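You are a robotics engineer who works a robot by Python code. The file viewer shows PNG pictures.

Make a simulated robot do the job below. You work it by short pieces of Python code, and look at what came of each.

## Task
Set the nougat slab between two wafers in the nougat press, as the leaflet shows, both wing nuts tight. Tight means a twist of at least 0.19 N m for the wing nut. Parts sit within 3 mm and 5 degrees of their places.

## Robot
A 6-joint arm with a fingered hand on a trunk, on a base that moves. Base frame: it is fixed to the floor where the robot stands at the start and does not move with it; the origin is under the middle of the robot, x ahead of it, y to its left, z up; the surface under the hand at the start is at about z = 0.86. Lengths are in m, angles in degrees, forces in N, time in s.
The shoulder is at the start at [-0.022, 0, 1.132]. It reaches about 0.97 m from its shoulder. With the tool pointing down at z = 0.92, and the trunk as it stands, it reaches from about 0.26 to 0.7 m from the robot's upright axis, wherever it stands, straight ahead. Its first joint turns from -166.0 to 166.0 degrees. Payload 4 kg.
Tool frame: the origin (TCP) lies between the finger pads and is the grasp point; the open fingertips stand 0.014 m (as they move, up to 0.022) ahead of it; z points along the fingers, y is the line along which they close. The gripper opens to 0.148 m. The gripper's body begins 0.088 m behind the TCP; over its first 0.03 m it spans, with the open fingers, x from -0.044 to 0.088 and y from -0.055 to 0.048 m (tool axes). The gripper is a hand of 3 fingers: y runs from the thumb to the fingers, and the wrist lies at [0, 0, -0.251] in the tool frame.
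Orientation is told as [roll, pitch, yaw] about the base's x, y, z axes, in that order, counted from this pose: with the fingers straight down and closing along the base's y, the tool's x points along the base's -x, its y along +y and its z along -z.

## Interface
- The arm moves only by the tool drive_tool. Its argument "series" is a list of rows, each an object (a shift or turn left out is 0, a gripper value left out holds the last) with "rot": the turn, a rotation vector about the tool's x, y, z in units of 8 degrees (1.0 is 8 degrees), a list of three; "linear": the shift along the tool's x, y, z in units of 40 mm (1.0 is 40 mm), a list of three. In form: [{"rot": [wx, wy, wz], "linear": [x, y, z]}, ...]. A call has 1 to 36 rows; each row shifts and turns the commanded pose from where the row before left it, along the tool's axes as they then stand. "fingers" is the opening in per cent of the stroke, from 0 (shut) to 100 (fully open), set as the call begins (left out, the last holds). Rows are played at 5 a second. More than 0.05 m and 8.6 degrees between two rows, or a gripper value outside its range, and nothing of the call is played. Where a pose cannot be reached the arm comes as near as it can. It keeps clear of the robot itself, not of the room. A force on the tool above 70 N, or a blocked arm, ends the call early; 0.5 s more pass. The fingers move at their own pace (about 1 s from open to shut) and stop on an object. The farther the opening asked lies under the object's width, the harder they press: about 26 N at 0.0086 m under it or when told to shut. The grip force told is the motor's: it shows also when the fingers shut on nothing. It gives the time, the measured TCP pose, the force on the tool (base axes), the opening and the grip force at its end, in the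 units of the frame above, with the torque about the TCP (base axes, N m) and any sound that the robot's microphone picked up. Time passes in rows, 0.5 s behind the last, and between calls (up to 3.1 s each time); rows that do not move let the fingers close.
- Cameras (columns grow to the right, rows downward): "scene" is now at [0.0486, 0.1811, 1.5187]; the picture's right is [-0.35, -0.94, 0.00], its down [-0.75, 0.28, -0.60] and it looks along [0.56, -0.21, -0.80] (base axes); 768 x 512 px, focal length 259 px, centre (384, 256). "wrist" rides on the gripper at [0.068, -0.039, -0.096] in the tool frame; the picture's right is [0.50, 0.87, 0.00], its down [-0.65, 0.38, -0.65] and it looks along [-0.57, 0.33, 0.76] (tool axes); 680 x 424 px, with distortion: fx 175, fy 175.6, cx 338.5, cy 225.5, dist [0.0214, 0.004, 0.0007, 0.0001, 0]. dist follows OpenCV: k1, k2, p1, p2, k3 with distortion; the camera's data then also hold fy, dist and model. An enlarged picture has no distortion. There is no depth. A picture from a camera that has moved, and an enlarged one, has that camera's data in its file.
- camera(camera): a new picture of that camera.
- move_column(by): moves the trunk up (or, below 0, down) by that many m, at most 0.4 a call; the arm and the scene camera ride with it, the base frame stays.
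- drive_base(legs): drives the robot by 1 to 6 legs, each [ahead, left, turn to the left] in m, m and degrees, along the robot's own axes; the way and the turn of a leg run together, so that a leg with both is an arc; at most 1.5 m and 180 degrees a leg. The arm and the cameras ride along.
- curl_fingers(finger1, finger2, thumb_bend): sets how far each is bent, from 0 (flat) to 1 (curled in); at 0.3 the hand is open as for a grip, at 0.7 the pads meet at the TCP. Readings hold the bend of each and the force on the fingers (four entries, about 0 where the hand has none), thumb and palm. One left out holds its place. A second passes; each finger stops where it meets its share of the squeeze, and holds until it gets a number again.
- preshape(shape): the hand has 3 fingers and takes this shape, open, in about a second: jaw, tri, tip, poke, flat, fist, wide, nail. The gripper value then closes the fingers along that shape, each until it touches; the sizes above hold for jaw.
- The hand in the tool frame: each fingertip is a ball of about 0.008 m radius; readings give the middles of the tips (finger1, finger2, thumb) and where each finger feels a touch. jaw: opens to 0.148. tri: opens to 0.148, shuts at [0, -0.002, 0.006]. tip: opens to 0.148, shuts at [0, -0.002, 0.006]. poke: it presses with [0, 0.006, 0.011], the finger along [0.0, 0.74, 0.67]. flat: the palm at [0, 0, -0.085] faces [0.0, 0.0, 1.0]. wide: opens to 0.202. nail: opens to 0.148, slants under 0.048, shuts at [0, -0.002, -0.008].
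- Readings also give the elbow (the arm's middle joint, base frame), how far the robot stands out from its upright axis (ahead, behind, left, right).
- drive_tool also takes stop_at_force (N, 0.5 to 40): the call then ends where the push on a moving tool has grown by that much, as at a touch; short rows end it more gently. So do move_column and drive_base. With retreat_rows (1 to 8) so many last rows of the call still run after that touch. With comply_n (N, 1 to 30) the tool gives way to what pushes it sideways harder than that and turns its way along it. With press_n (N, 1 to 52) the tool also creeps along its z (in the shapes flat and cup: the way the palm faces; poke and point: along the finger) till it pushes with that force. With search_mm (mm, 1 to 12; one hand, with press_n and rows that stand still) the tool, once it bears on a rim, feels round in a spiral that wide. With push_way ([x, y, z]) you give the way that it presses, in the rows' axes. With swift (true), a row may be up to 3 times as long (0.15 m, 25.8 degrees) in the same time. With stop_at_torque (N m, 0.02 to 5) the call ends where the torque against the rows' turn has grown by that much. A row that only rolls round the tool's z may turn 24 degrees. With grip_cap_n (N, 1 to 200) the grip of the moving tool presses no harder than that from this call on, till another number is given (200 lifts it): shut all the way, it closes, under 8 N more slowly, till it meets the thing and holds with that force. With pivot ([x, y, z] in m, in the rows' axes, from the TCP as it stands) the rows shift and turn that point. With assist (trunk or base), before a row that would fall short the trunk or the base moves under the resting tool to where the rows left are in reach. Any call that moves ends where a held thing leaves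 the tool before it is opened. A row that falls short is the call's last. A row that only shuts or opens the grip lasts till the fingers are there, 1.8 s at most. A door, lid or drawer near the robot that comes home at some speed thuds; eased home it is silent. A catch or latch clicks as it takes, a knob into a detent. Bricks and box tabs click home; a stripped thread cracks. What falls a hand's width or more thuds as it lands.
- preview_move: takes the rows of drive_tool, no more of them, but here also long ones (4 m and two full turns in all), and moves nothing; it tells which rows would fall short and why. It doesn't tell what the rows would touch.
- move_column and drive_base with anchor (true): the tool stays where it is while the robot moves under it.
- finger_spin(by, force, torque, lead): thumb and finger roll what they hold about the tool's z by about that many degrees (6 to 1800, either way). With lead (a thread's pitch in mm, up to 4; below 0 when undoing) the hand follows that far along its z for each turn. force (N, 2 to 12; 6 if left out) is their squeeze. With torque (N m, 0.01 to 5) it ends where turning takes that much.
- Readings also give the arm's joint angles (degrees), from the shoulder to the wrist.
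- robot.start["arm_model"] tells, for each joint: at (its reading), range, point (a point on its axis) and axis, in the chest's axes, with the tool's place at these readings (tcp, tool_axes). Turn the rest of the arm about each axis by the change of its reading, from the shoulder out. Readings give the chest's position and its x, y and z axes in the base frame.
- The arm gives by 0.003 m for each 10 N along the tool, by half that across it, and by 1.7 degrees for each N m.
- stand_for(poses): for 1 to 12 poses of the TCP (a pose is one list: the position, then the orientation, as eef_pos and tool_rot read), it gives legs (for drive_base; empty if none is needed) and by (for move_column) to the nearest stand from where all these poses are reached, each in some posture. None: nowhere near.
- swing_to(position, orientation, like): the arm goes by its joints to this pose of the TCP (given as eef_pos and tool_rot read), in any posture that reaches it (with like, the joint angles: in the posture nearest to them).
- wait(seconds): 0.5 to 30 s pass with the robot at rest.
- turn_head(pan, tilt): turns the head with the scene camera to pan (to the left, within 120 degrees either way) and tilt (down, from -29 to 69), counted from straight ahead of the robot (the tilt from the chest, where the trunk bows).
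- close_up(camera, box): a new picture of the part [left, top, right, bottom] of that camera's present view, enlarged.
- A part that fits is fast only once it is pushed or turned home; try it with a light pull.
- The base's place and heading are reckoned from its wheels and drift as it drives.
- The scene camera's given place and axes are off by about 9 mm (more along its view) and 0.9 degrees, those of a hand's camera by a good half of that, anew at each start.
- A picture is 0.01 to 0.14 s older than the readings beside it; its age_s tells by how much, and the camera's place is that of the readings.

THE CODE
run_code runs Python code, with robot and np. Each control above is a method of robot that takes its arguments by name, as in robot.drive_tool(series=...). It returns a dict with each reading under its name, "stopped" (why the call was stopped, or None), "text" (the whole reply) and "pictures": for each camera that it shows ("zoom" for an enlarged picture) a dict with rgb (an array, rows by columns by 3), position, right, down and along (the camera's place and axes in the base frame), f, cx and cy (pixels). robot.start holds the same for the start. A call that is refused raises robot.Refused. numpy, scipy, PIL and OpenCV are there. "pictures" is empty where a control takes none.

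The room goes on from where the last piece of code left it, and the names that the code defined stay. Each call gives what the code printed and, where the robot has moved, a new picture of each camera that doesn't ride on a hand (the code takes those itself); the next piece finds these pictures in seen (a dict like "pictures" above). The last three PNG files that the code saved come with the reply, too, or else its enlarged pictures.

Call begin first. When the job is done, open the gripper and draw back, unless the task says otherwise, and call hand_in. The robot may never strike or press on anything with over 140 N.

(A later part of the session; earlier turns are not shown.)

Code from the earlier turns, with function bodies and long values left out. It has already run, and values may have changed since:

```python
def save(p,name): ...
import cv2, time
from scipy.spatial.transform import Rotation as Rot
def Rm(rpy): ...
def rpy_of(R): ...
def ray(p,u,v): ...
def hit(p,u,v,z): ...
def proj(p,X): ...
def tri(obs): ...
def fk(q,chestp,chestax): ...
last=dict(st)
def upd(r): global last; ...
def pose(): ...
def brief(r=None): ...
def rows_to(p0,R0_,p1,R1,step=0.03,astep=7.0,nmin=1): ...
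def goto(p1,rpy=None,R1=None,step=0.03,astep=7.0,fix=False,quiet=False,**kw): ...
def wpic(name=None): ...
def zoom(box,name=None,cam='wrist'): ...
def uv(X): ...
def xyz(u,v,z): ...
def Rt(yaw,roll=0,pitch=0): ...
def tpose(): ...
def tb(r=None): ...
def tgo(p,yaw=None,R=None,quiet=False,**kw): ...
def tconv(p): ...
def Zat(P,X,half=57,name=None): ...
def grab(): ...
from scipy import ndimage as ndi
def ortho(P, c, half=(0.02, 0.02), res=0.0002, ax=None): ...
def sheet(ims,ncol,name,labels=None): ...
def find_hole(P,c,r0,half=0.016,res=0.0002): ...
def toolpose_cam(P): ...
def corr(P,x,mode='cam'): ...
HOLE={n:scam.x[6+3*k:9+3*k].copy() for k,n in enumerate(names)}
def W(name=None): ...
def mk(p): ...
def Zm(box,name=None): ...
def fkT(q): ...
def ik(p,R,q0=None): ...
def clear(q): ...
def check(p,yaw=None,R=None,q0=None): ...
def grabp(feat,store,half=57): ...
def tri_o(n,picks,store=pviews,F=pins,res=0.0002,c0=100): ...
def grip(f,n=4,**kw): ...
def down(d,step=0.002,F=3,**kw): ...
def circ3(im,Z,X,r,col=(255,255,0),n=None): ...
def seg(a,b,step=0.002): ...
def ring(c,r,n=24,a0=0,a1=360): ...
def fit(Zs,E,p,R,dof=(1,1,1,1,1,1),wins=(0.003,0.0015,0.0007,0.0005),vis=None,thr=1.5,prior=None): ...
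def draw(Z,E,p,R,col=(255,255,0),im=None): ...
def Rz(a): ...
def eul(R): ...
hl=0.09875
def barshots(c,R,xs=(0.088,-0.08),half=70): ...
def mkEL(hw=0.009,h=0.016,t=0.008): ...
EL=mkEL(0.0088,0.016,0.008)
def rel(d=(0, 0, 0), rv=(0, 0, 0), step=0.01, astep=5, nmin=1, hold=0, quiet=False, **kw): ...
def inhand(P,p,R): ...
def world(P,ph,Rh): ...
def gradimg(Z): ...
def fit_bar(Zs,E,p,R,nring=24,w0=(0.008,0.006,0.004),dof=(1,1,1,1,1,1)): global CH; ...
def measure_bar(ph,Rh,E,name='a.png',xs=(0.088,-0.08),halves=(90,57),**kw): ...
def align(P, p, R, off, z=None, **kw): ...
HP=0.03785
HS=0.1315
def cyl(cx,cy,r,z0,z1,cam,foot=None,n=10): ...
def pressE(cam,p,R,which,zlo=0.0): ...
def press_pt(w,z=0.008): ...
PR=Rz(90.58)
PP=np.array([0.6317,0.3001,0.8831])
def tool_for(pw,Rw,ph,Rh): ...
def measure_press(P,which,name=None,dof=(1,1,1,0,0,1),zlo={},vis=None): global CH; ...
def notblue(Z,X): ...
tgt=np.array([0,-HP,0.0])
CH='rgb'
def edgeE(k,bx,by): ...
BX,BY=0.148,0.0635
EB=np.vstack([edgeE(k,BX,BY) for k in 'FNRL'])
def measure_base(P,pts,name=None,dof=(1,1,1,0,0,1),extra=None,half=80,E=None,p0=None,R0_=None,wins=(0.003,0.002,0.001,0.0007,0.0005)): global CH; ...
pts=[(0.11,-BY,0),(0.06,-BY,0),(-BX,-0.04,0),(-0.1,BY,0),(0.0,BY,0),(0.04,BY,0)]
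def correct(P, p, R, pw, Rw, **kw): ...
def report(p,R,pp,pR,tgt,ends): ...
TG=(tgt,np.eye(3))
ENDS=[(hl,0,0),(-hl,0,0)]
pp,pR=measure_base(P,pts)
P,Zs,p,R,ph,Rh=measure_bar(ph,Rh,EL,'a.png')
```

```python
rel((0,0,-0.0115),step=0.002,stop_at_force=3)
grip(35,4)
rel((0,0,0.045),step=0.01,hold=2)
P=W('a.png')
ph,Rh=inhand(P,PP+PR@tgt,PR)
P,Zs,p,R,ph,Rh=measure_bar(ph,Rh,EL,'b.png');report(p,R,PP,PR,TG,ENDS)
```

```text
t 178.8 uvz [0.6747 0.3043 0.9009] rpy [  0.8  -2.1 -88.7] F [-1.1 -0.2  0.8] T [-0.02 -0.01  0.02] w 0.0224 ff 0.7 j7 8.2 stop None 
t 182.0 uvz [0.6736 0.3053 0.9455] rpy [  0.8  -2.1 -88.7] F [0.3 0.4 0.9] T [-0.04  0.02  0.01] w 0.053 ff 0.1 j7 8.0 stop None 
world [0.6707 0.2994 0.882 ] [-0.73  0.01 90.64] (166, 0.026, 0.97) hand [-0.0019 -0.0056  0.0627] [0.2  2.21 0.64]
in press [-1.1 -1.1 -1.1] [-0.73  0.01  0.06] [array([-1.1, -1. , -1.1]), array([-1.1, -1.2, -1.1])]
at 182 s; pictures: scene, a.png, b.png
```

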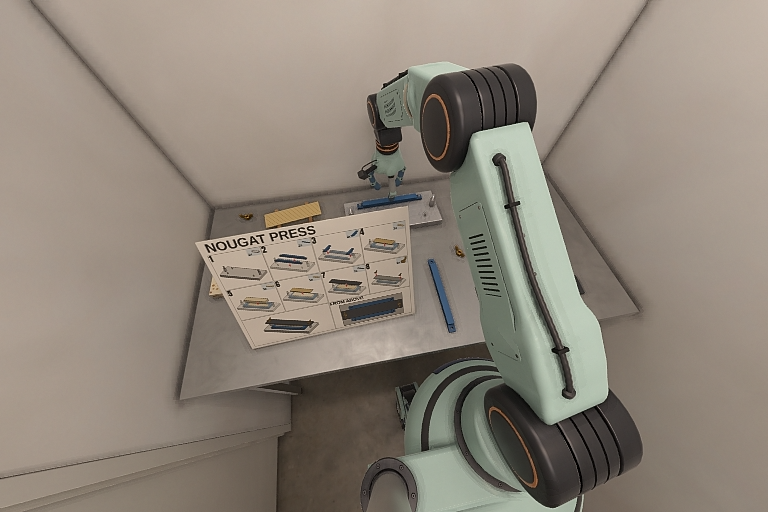

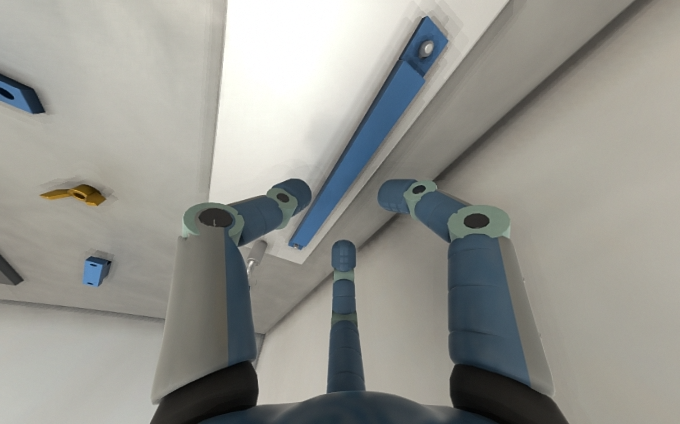

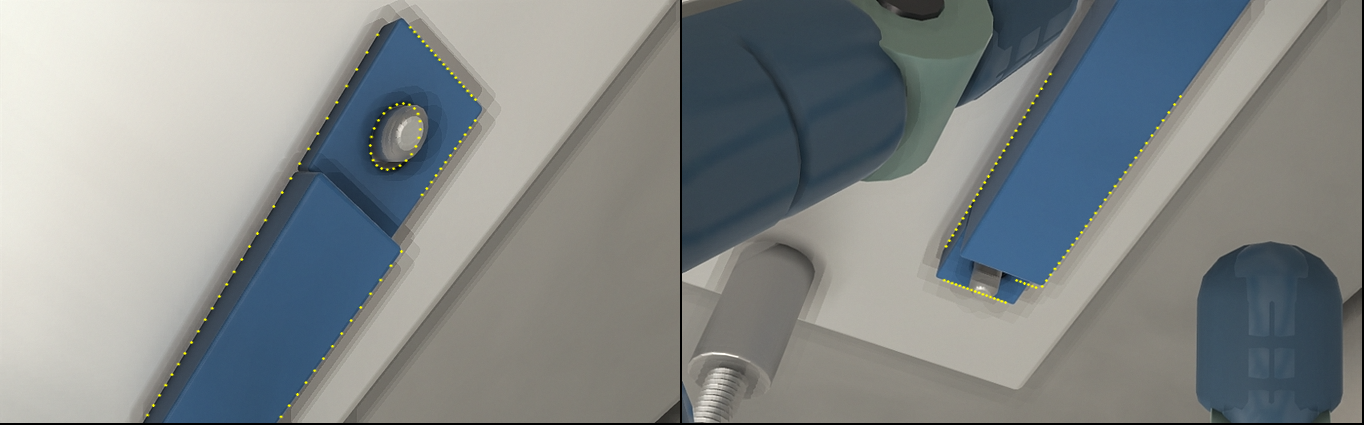

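```python
tgo([0.66,0.29,0.99],yaw=-90)
tgo([0.55,0.12,0.99],yaw=-45)
tgo([0.42,0.13,0.97],yaw=0)
def curl(**kw):
    r=upd(robot.curl_fingers(**kw));print(r['width'],r['finger_force'],r['bend'],r['finger forces'],r['fingertips'],r.get('touch'));return r
curl(finger1=0.68,finger2=0.68,thumb_bend=0.5)
curl(finger1=0.7,finger2=0.7,thumb_bend=0.55)
P=W('a.png')
c=(HOLE['L1a']+HOLE['L1b'])/2;print(c)
check([c[0],c[1]+0.013,0.91],0);check([c[0],c[1]+0.013,0.875],0);check([c[0],c[1]+0.013,0.97],0)
```

```text
t 182.9 uvz [0.6607 0.29   0.991 ] rpy [  0.1  -0.4 -90.3] F [-0.2 -0.4 -0.1] T [-0.   -0.02 -0.01] w 0.0528 ff 0.1 j7 6.2 stop None 
t 184.7 uvz [0.5505 0.1202 0.9857] rpy [  0.1   0.  -44.9] F [-0.   0.3 -0.4] T [0.   0.01 0.02] w 0.0528 ff 0.1 j7 -58.9 stop None 
t 186.5 uvz [0.4183 0.1279 0.9728] rpy [0.4 0.1 0.2] F [ 0.4 -0.  -0.1] T [ 0.    0.   -0.01] w 0.0528 ff 0.0 j7 -108.4 stop None 
0.0436 0.1 [0.62, 0.63, 0.5] [0.0, 0.1, 0.0, 0.0, 0.0, 0.1] [[0.0194, 0.0113, 0.0082], [-0.0178, 0.0104, 0.0081], [0.0002, -0.0447, 0.0062]] None
0.0259 0.0 [0.69, 0.69, 0.55] [0.0, 0.1, 0.1, 0.0, 0.0, 0.0] [[0.0074, 0.0033, 0.0057], [-0.008, 0.0044, 0.006], [0.0002, -0.0356, 0.0063]] None
[0.3374 0.2218 0.8688]
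[np.float64(0.33742743594289343), np.float64(0.23478029282113885), 0.91] 0 q [ -1.  20.   0. 144.  -0.  12. -89.] err 0.0 {'upper': 0.285, 'fore': 0.064, 'wrist': 0.016, 'cam': 0.114, 'fing': 0.003}
[np.float64(0.33742743594289343), np.float64(0.23478029282113885), 0.875] 0 q [ -1.  27.   0. 143.  -1.   5. -89.] err 0.0 {'upper': 0.262, 'fore': 0.051, 'wrist': 0.013, 'cam': 0.103, 'fing': 0.003}
[np.float64(0.33742743594289343), np.float64(0.23478029282113885), 0.97] 0 q [ -1.   9.   0. 143.  -0.  24. -89.] err 0.0 {'upper': 0.288, 'fore': 0.091, 'wrist': 0.03, 'cam': 0.134, 'fing': 0.003}
at 189 s; pictures: scene, a.png
```

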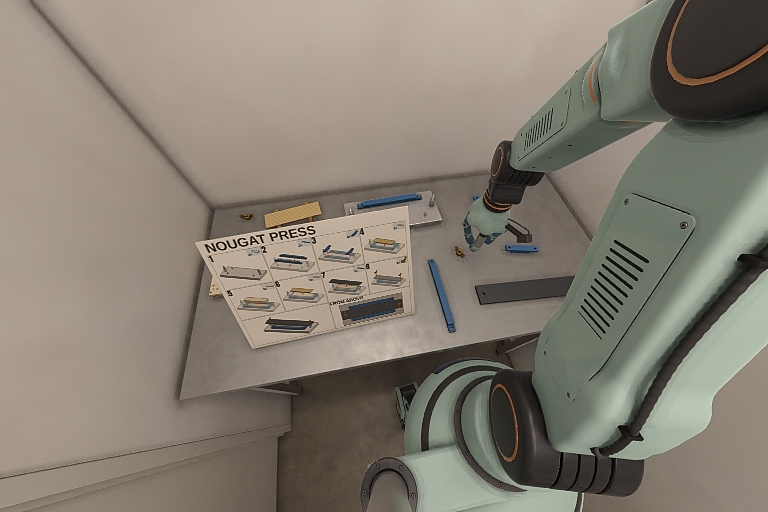

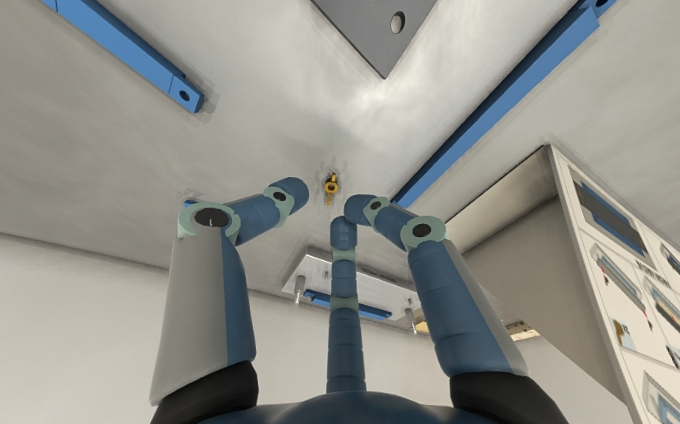

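```python
tgo([0.345,0.19,0.94],yaw=0)
tgo([0.337,0.232,0.905],yaw=-0.8,step=0.008,stop_at_force=5);upd(robot.wait(seconds=0.6))
P=W();ph,Rh=inhand(P,np.array([c[0],c[1],0.86]),Rz(179.2))
P,Zs,p,R,ph,Rh=measure_bar(ph,Rh,EL,'a.png');save(P,'b.png');print(last['joint angles'])
```

```text
t 189.9 uvz [0.3465 0.1918 0.9407] rpy [-0.3 -0.2 -0. ] F [ 0.2 -0.1 -0.6] T [0.   0.   0.01] w 0.0256 ff 0.1 j7 -98.2 stop None 
t 192.4 uvz [0.3378 0.232  0.9039] rpy [ 0.1 -0.1 -1. ] F [-1.   0.1  0.6] T [ 0.03  0.01 -0.01] w 0.0256 ff 0.0 j7 -90.1 stop None 
world [0.3361 0.2233 0.8607] [ -0.39   0.06 179.29] (161, 0.03, 0.99) hand [ 0.0019 -0.008   0.0444] [-0.24  0.08 -0.28]
[-0.1, 21.3, 0.0, 143.9, 0.8, 10.4, -90.3]
at 193 s; pictures: scene, a.png, b.png
```

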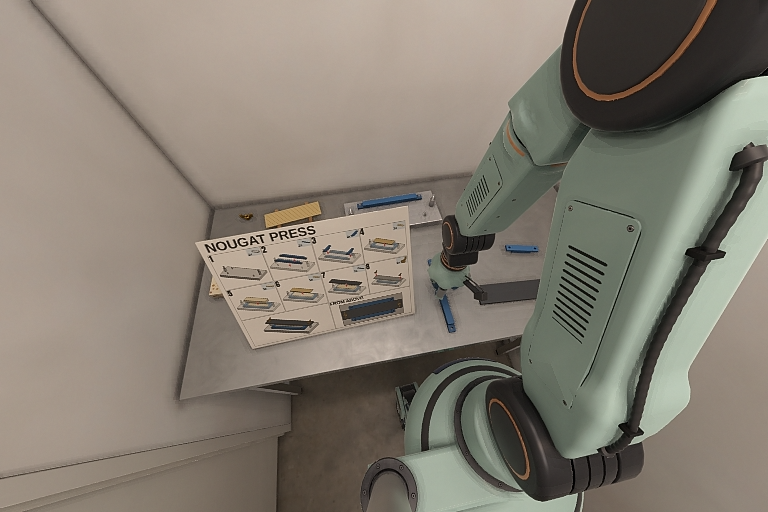

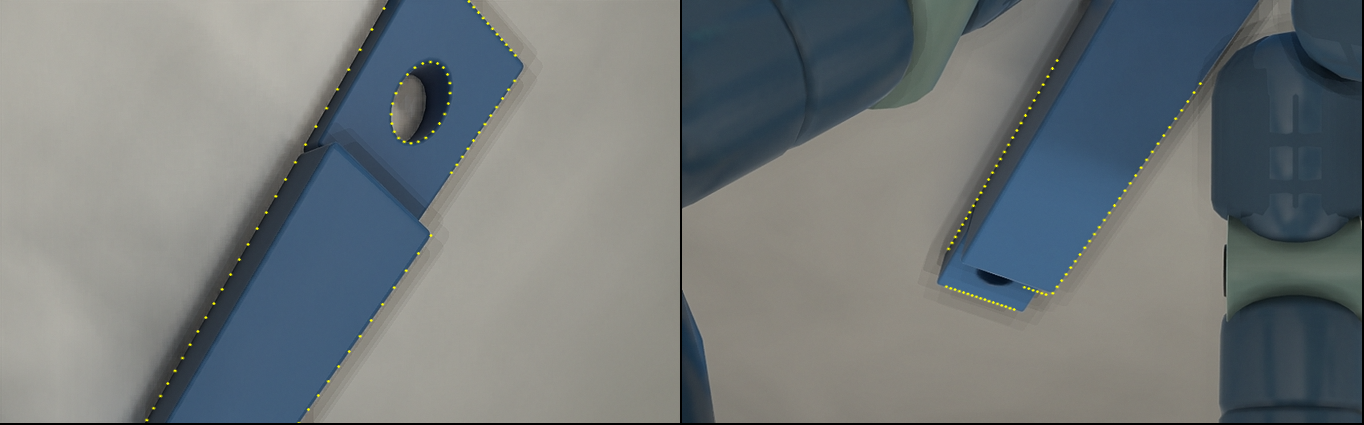

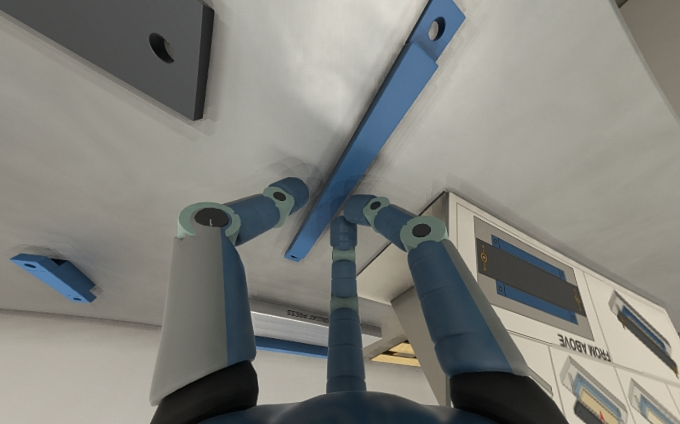

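```python
align(P,p,R,(-0.001,-0.015),z=0.897,step=0.007)
r=rel((0,0,-0.0215),step=0.002,stop_at_force=3,grip_cap_n=8)
rel((0,-0.002,0),hold=1)
P=W('a.png')
curl(thumb_bend=0.72)
r=upd(robot.wait(seconds=1));print(r['finger forces'],r['fingertips'])
ph=np.array([-0.001,-0.012,0.015]);Rh=np.diag([1.,-1,-1])
P,Zs,p,R,ph,Rh=measure_bar(ph,Rh,EL,'b.png');save(P,'c.png')
```

```text
t 193.7 uvz [0.3344 0.238  0.8953] rpy [ 0.2  0.4 -0.6] F [0.1 0.  0.3] T [ 0.01  0.   -0.02] w 0.0256 ff 0.1 j7 -89.2 stop None 
t 196.6 uvz [0.3343 0.2393 0.8761] rpy [ 0.3  0.2 -0.4] F [0.  0.1 0.4] T [ 0.01 -0.02  0.01] w 0.0254 ff 0.0 j7 -90.1 stop stopped in row 11: the force on the tool changed by as much as was asked; the commanded pose now lies on the row's line, as far along as the tool got 
t 197.1 uvz [0.334  0.238  0.8765] rpy [ 0.3  0.2 -0.4] F [-0.9  0.1 -0.4] T [ 0.04  0.02 -0.04] w 0.0254 ff 0.0 j7 -90.8 stop None 
0.0204 1.4 [0.7, 0.7, 0.6] [0.1, 0.0, 0.1, 0.1, 3.0, 0.0] [[0.0073, 0.0039, 0.0059], [-0.007, 0.004, 0.0059], [0.0005, -0.0309, 0.0077]] [None, None, [-0.0015, -0.0338, 0.0174]]
[0.0, 0.1, 0.0, 0.0, 2.8, 0.1] [[0.0073, 0.0039, 0.0059], [-0.007, 0.004, 0.0059], [-0.0013, -0.0305, 0.0077]]
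world [0.336  0.2235 0.8595] [ -0.4    0.06 179.29] (147, 0.027, 0.98) hand [-0.0029 -0.013   0.0173] [-0.37 -0.37  0.15]
at 199 s; pictures: scene, a.png, b.png, c.png
```

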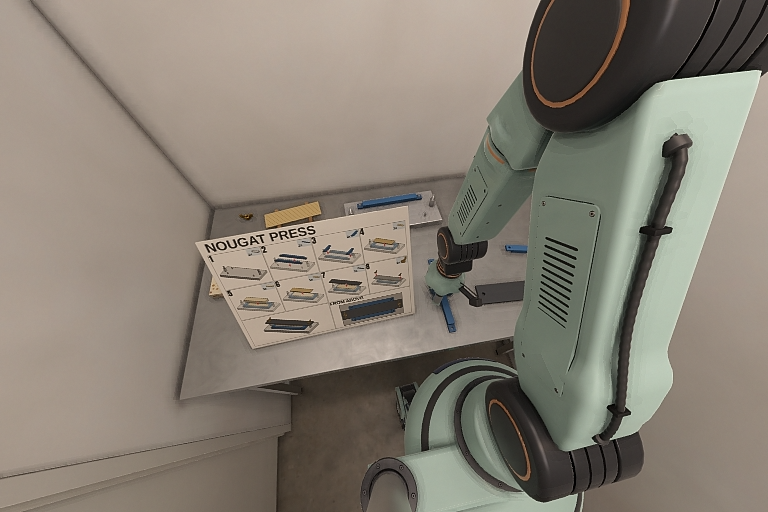

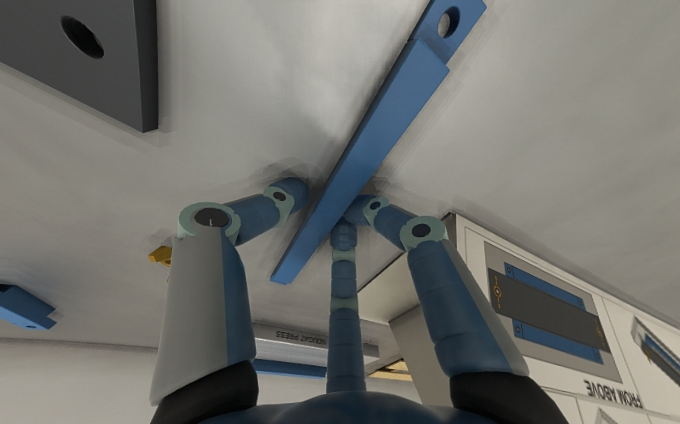

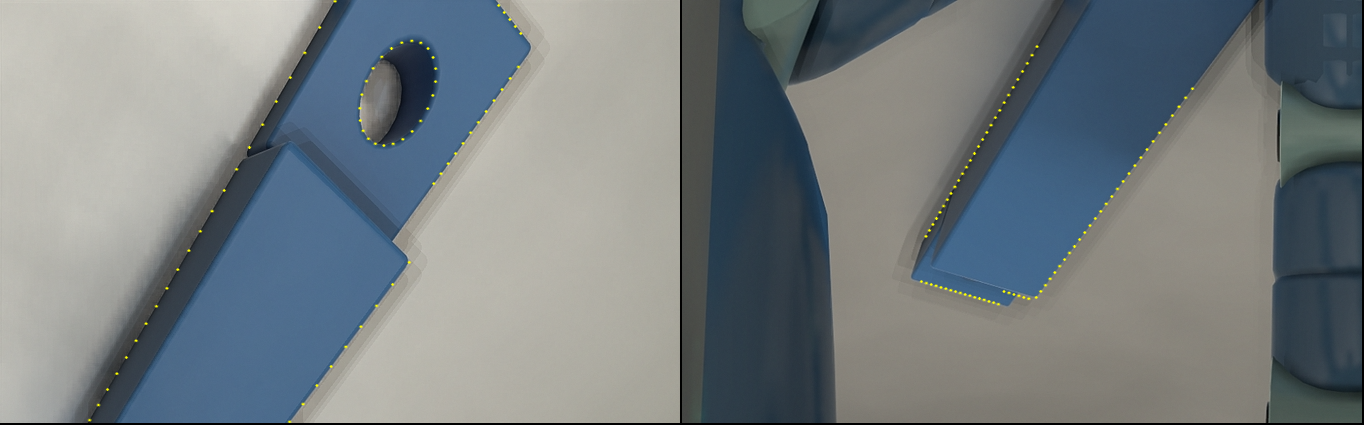

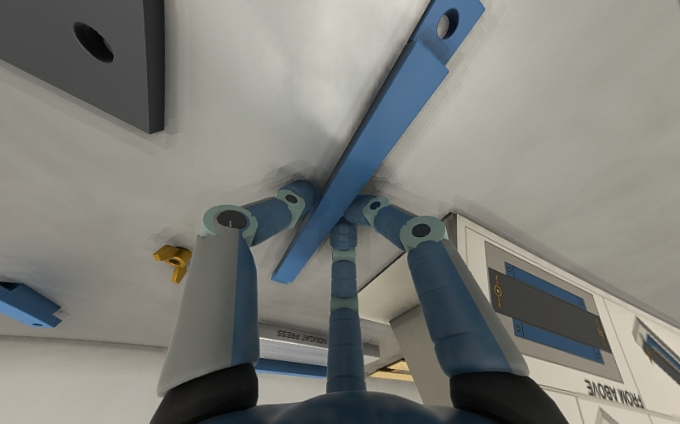

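```python
rel((0,0,0.0015),hold=1);print(last['finger forces'],last['fingertips'])
curl(thumb_bend=0.72)
r=upd(robot.wait(seconds=1));print(r['finger forces'],r['fingertips'],r.get('touch'))
P,Zs,p,R,ph,Rh=measure_bar(ph,Rh,EL,'b.png')
```

```text
t 199.9 uvz [0.334  0.237  0.8778] rpy [ 0.1  0.3 -0.5] F [ 0.5 -0.9  0.5] T [-0.04  0.01  0.  ] w 0.0187 ff 0.9 j7 -88.9 stop None 
[0.1, 0.0, 0.1, 0.0, 2.0, 0.1] [[0.0073, 0.0039, 0.0059], [-0.007, 0.004, 0.0059], [0.0, -0.0292, 0.0078]]
0.0167 4.4 [0.7, 0.69, 0.63] [2.2, 2.0, 0.0, 0.0, 4.9, 0.1] [[0.007, 0.0041, 0.0064], [-0.0079, 0.0038, 0.0063], [0.0006, -0.0271, 0.0089]] [[0.0046, 0.0003, 0.008], [-0.0047, -0.0003, 0.0072], [-0.002, -0.024, 0.014]]
[2.2, 2.1, 0.1, 0.0, 4.8, 0.0] [[0.007, 0.0041, 0.0064], [-0.0079, 0.0038, 0.0063], [0.0006, -0.0271, 0.0089]] [[0.005, 0.0, 0.0074], [-0.0056, -0.0007, 0.0067], [-0.0007, -0.025, 0.013]]
world [0.3364 0.2246 0.8595] [ -0.35   0.04 179.09] (151, 0.028, 0.98) hand [-0.003  -0.0116  0.0186] [-0.41 -0.38  0.27]
at 202 s; pictures: scene, b.png
```

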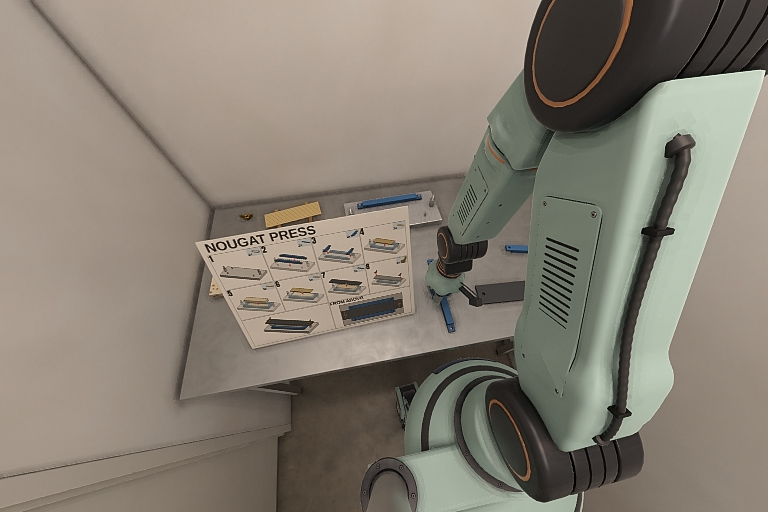

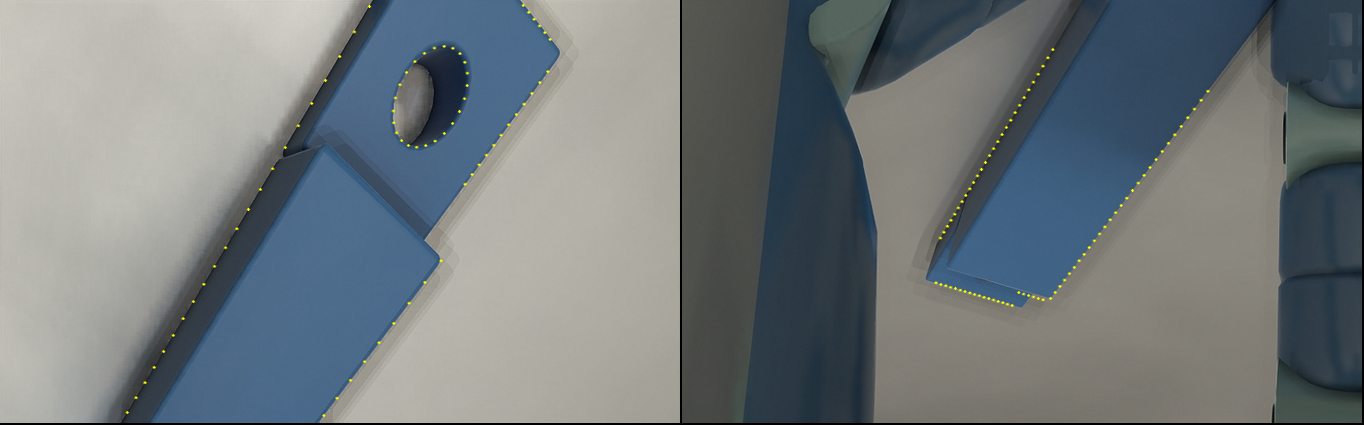

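```python
rel((0,0,0.012),step=0.003,hold=3);print(last['finger forces'],last['fingertips'],last['mean force'])
P,Zs,p,R,ph,Rh=measure_bar(ph,Rh,EL,'a.png')
r=upd(robot.wait(seconds=3));print(r['finger forces'],r['fingertips'],r.get('touch'))
P,Zs,p,R,ph,Rh=measure_bar(ph,Rh,EL,'b.png')
```

```text
t 203.6 uvz [0.3352 0.2364 0.8888] rpy [ 0.1  0.3 -0.5] F [ 0.3  0.  -1. ] T [-0.01  0.02  0.03] w 0.0169 ff 3.1 j7 -89.3 stop None 
[1.6, 2.0, 0.0, 0.1, 3.0, 0.0] [[0.0076, 0.0042, 0.0059], [-0.0072, 0.0032, 0.0062], [0.0003, -0.0278, 0.0105]] [-0.17, 0.02, -0.54]
world [0.3496 0.2284 0.8626] [ -8.    -1.36 178.88] (122, 0.036, 0.94) hand [-0.0151 -0.008   0.0264] [-7.84  1.14  0.51]
[1.4, 2.0, 0.0, 0.0, 2.9, 0.0] [[0.0076, 0.0042, 0.0059], [-0.0072, 0.0032, 0.0062], [0.0003, -0.0278, 0.0105]] [[0.0059, -0.0021, 0.0072], [-0.0062, -0.0015, 0.0076], [0.0, -0.021, 0.0102]]
world [0.3474 0.2283 0.8635] [ -8.62  -1.1  178.82] (142, 0.052, 0.94) hand [-0.0129 -0.0081  0.0255] [-8.45  0.88  0.57]
at 207 s; pictures: scene, a.png, b.png
```

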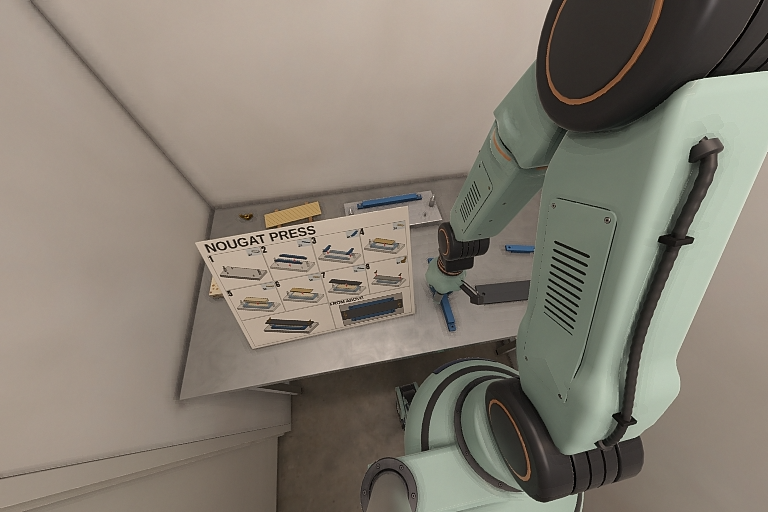

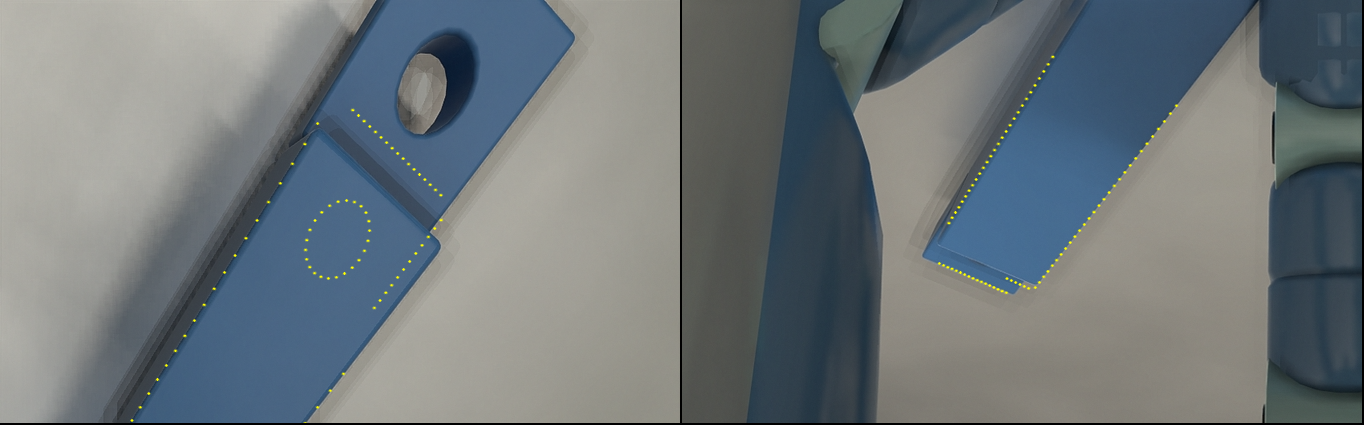

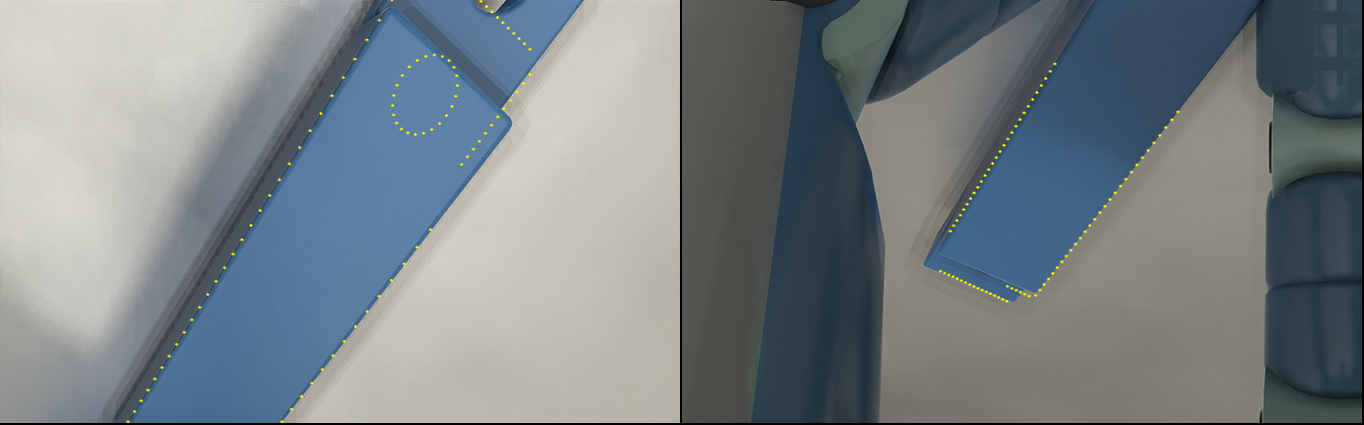

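```python
def fit_bar(Zs,E,p,R,nring=24,w0=(0.005,0.004),dof=(1,1,1,1,1,1)):
    global CH
    CH='bmask';p0=p.copy()
    pri=lambda pp,RR: np.repeat((pp-p0)*1000*0.05,3)
    if w0: p,R,q=fit(Zs,E[nring:],p,R,dof=(1,1,0,0,0,1),wins=w0,thr=4,prior=pri)
    p,R,q=fit(Zs,E[nring:],p,R,dof=dof,wins=(0.003,0.002,0.001),thr=4,prior=pri)
    CH='blue'
    return fit(Zs,E,p,R,dof=dof,wins=(0.0007,0.0005,0.0004))
ph=np.array([-0.003,-0.0105,0.0195]);Rh=Rot.from_euler('x',-8,degrees=True).as_matrix()@np.diag([1.,-1,-1])
P,Zs,p,R,ph,Rh=measure_bar(ph,Rh,EL,'a.png',w0=None)
```

```text
world [0.336  0.2276 0.8679] [-12.87   0.05 178.61] (140, 0.072, 0.89) hand [-0.0015 -0.009   0.021 ] [-12.71  -0.26   0.78]
at 207 s; pictures: a.png
```

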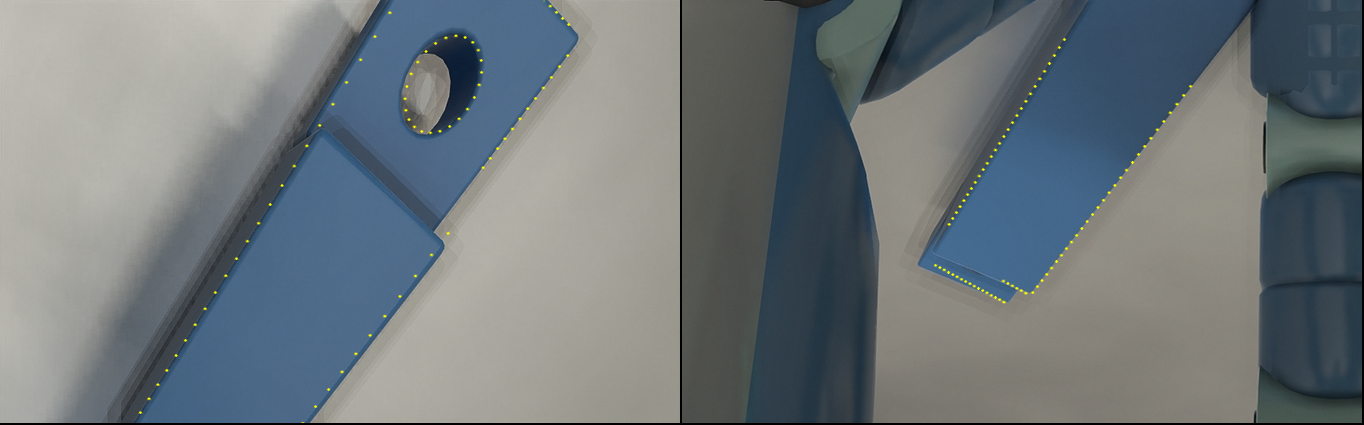

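```python
def gradimg(Z):
    key='_g'+CH
    if key not in Z:
        f=Z['rgb'].astype(np.float32)
        if CH=='blue': f=np.repeat((f[...,2]-f[...,0])[...,None],3,2)/1.7
        elif CH=='yellow': f=np.repeat((f[...,0]-f[...,2])[...,None],3,2)/1.7
        elif CH=='bmask': f=np.repeat(np.clip((f[...,2]-f[...,0])/(f[...,2]+f[...,0]+10),0.11,0.21)[...,None],3,2)*450
        f=ndi.gaussian_filter(f,(0.8,0.8,0));Z[key]=(ndi.sobel(f,1)/8,ndi.sobel(f,0)/8)
    return Z[key]
rel((0,-0.02,0.04),step=0.008,hold=2);print(last['finger forces'],last['fingertips'])
ph=np.array([-0.003,-0.0105,0.0195]);Rh=Rot.from_euler('x',-8,degrees=True).as_matrix()@np.diag([1.,-1,-1])
P,Zs,p,R,ph,Rh=measure_bar(ph,Rh,EL,'a.png',w0=None)
```

```text
t 208.3 uvz [0.3338 0.2165 0.9298] rpy [ 0.1  0.3 -0.5] F [ 0.4 -0.8 -0.4] T [ 0.04 -0.01  0.03] w 0.0169 ff 3.6 j7 -94.0 stop None 
[1.7, 1.9, 0.0, 0.1, 3.1, 0.1] [[0.0076, 0.0042, 0.0059], [-0.0072, 0.0032, 0.0062], [0.0003, -0.0278, 0.0105]]
world [0.3355 0.2081 0.9081] [-12.88  -0.26 178.74] (139, 0.079, 0.88) hand [-0.0015 -0.009   0.021 ] [-12.8   -0.11   0.78]
at 208 s; pictures: scene, a.png
```

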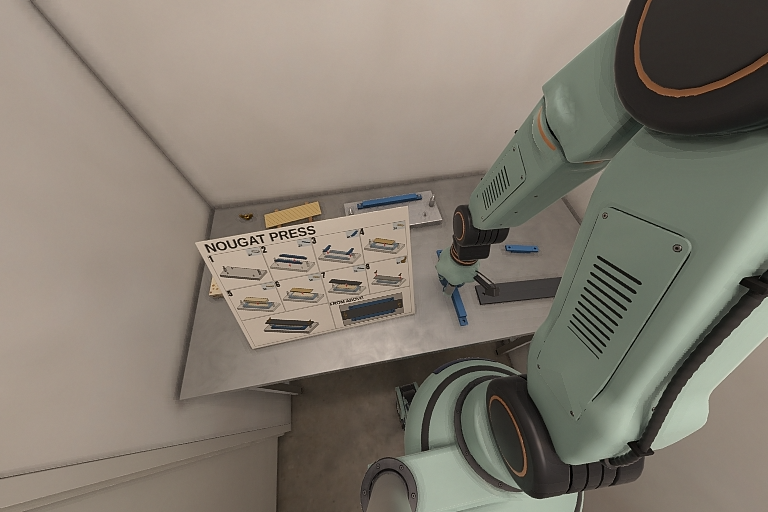

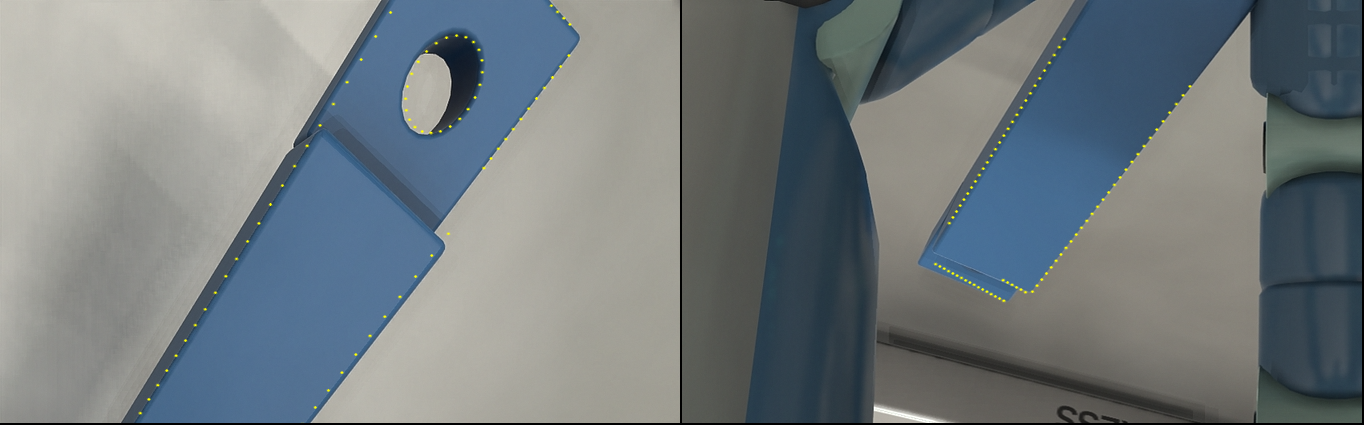

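```python
def multi(Zs,E,p,R,chs=('rgb',),rolls=(-3,0,3),dys=(-0.001,0,0.001),dxs=(0,),wins=(0.0015,0.001,0.0007,0.0005,0.0004),dof=(1,1,1,1,1,1),**kw):
    global CH
    best=None;p0=p.copy();pri=lambda pp,RR:(pp-p0)*1000*0.03
    for CH in chs:
      for ro in rolls:
        for dy in dys:
          for dx in dxs:
            try: a,b,q=fit(Zs,E,p+R@[dx,dy,0],R@Rot.from_euler('x',ro,degrees=True).as_matrix(),wins=wins,dof=dof,prior=pri,**kw)
            except Exception as e: continue
            sc=q[0]*q[2]-200*q[1]
            if best is None or sc>best[0]: best=(sc,a,b,q)
    return best[1:]
def remeasure(ph,Rh,E,name='a.png',xs=(0.088,-0.08),halves=(90,57),zc=0.008,**kw):
    P=W();p,R=world(P,ph,Rh)
    Zs=[Zat(P,p+R@np.array([x,0,zc]),h) for x,h in zip(xs,halves)]
    p,R,q=multi(Zs,E,p,R,**kw);ph,Rh=inhand(P,p,R)
    print('world',p,eul(R),q,'hand',ph,eul(Rh@np.diag([1,-1,-1])))
    if name: sheet([draw(Z,E,p,R) for Z in Zs],2,name)
    return P,Zs,p,R,ph,Rh
ph=np.array([-0.003,-0.0105,0.0195]);Rh=Rot.from_euler('x',-8,degrees=True).as_matrix()@np.diag([1.,-1,-1])
t0=time.time();P,Zs,p,R,ph,Rh=remeasure(ph,Rh,EL);print(time.time()-t0)
```

```text
world [0.3368 0.2059 0.91  ] [ -6.08  -1.57 178.93] (152, 0.027, 0.94) hand [-0.0028 -0.0112  0.0191] [-6.    1.2   0.59]
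4.031602621078491
at 208 s; pictures: a.png
```

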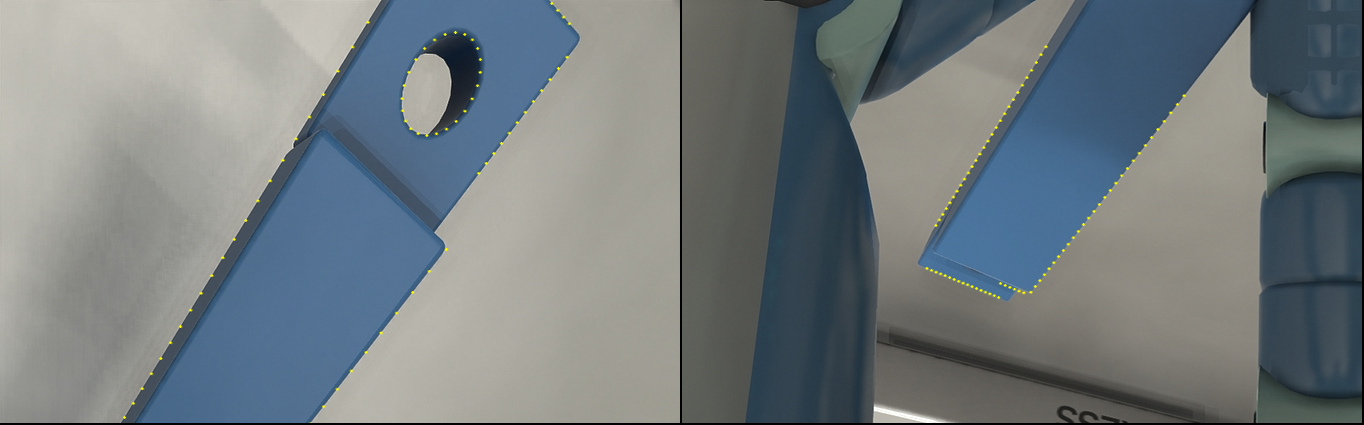

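```python
tgt=np.array([0,HP,0.0]);TG=(tgt,np.eye(3))
tgo([0.40,0.10,0.975],yaw=0,step=0.015)
tgo([0.52,0.08,0.975],yaw=-90,step=0.015,astep=5)
tp,tR=tool_for(PP+PR@(tgt+[0,0,0.07]),PR,ph,Rh);check(tp,R=tR)
tgo([tp[0],0.12,tp[2]],R=tR,step=0.015);tgo(tp,R=tR,step=0.015)
tp,tR=tool_for(PP+PR@(tgt+[0,0,0.026]),PR,ph,Rh)
tgo(tp,R=tR,step=0.01);upd(robot.wait(seconds=0.5))
P,Zs,p,R,ph,Rh=remeasure(ph,Rh,EL);save(P,'c.png')
report(p,R,PP,PR,TG,ENDS)
```

```text
t 210.8 uvz [0.3999 0.0995 0.9757] rpy [ 0.  -0.1 -0. ] F [ 0.4 -0.7 -1.1] T [-0.    0.01 -0.04] w 0.0169 ff 3.4 j7 -112.9 stop None 
t 215.0 uvz [0.5208 0.0819 0.9753] rpy [ -0.1  -0.2 -90. ] F [-0.1  0.  -1.1] T [ 0.   -0.01  0.01] w 0.0169 ff 3.2 j7 -18.8 stop None 
[0.6069 0.3031 0.9709] None q [-8. 42.  0. 81. -1. 59.  7.] err 0.0 {'upper': 0.192, 'fore': 0.116, 'wrist': 0.128, 'cam': 0.116, 'fing': 0.126}
t 216.7 uvz [0.6076 0.1188 0.972 ] rpy [ -5.8  -1.1 -89. ] F [ 0.8  1.8 -1. ] T [-0.    0.05 -0.01] w 0.0169 ff 4.0 j7 -10.5 stop None 
t 219.6 uvz [0.6045 0.3032 0.97  ] rpy [ -6.3  -1.1 -88.4] F [-0.   0.8 -0.3] T [-0.   -0.02 -0.01] w 0.0169 ff 3.3 j7 6.7 stop None 
t 221.0 uvz [0.6075 0.3052 0.9279] rpy [ -5.8  -1.2 -88.5] F [ 1.   0.3 -1. ] T [ 0.01  0.02 -0.01] w 0.0169 ff 3.3 j7 6.9 stop None 
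world [0.5945 0.2999 0.91  ] [-0.57 -0.8  90.44] (150, 0.029, 1.0) hand [-0.0027 -0.0112  0.0193] [-6.33  2.08  0.76]
in press [ 0.2 -0.6 26.9] [-0.57 -0.8  -0.14] [array([ 0.2, -0.8, 28.3]), array([ 0.2, -0.4, 25.5])]
at 222 s; pictures: scene, a.png, c.png
```

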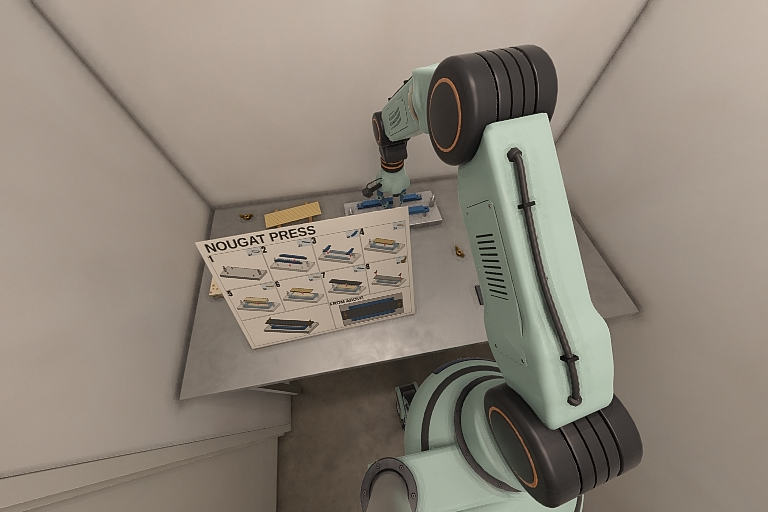

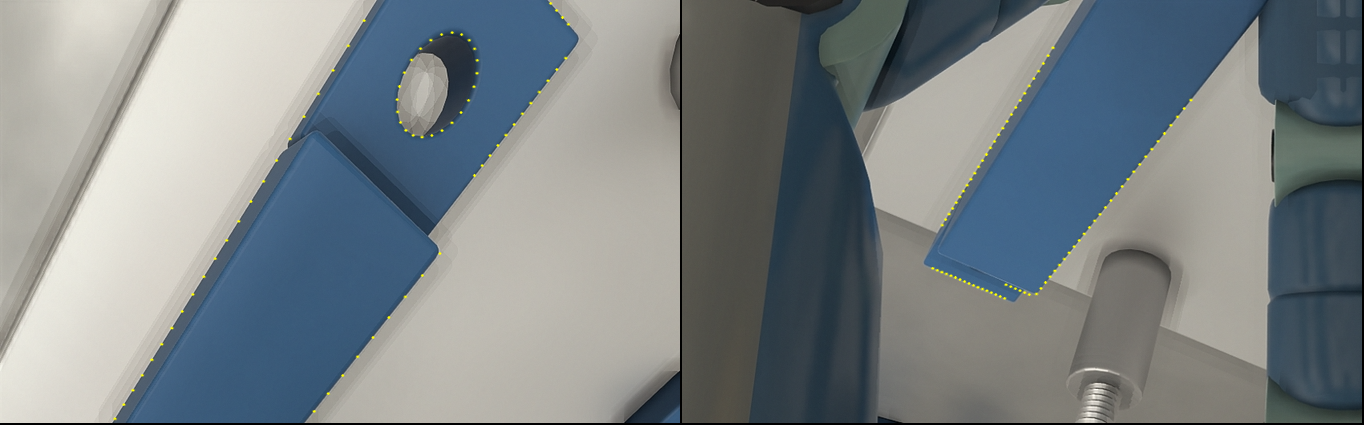

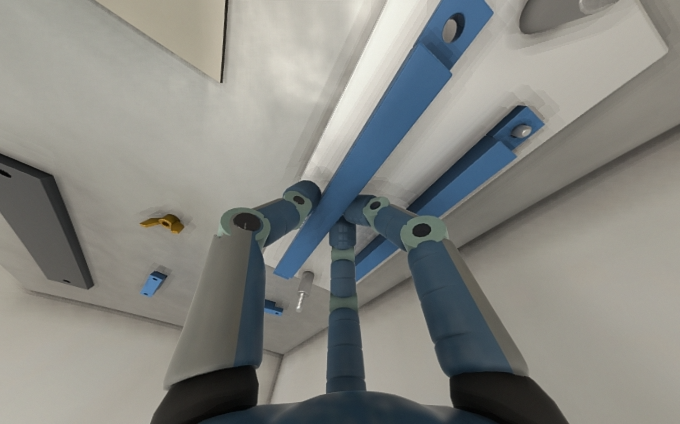

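```python
def baseE(P,p0=None,R0_=None):
    p0=PP if p0 is None else p0;R0_=PR if R0_ is None else R0_
    c=R0_.T@(P['position']-p0);ks=[k for k,ok in dict(F=c[1]>-BY,N=c[1]<BY,R=c[0]>-BX,L=c[0]<BX).items() if ok]
    return np.vstack([edgeE(k,BX,BY) for k in ks])
correct(P,p,R,PP+PR@(tgt+[0,0,0.019]),PR,step=0.003,hold=2)
P,Zs,p,R,ph,Rh=remeasure(ph,Rh,EL,rolls=(0,),dys=(0,))
pp,pR=measure_base(P,[(0.13,0,0.01),(0.14,-0.05,0),(0.08,-BY,0),(-HS,0,0.01)],'b.png',extra=['sL','sR'],E=baseE(P))
report(p,R,PP,PR,TG,ENDS);report(p,R,pp,pR,TG,ENDS)
```

```text
t 222.6 uvz [0.6066 0.3036 0.9194] rpy [ -6.3  -1.6 -88.5] F [-0.1 -0.8  0.1] T [0.   0.   0.02] w 0.0169 ff 3.4 j7 7.3 stop None 
world [0.5947 0.2996 0.9007] [ 0.   -0.44 90.6 ] (153, 0.029, 0.96) hand [-0.0027 -0.0111  0.0194] [-6.36  2.07  0.78]
press [0.6324 0.3001 0.883 ] [ 0.    0.   90.76] (228, 0.042, 0.87)
in press [-0.1 -0.8 17.6] [ 0.   -0.44  0.02] [array([-0.1, -0.8, 18.4]), array([-0.1, -0.9, 16.9])]
in press [ 0.  -0.1 17.7] [ 0.   -0.44 -0.15] [array([ 0. , -0.4, 18.4]), array([ 0. ,  0.2, 16.9])]
at 223 s; pictures: scene, a.png, b.png
```

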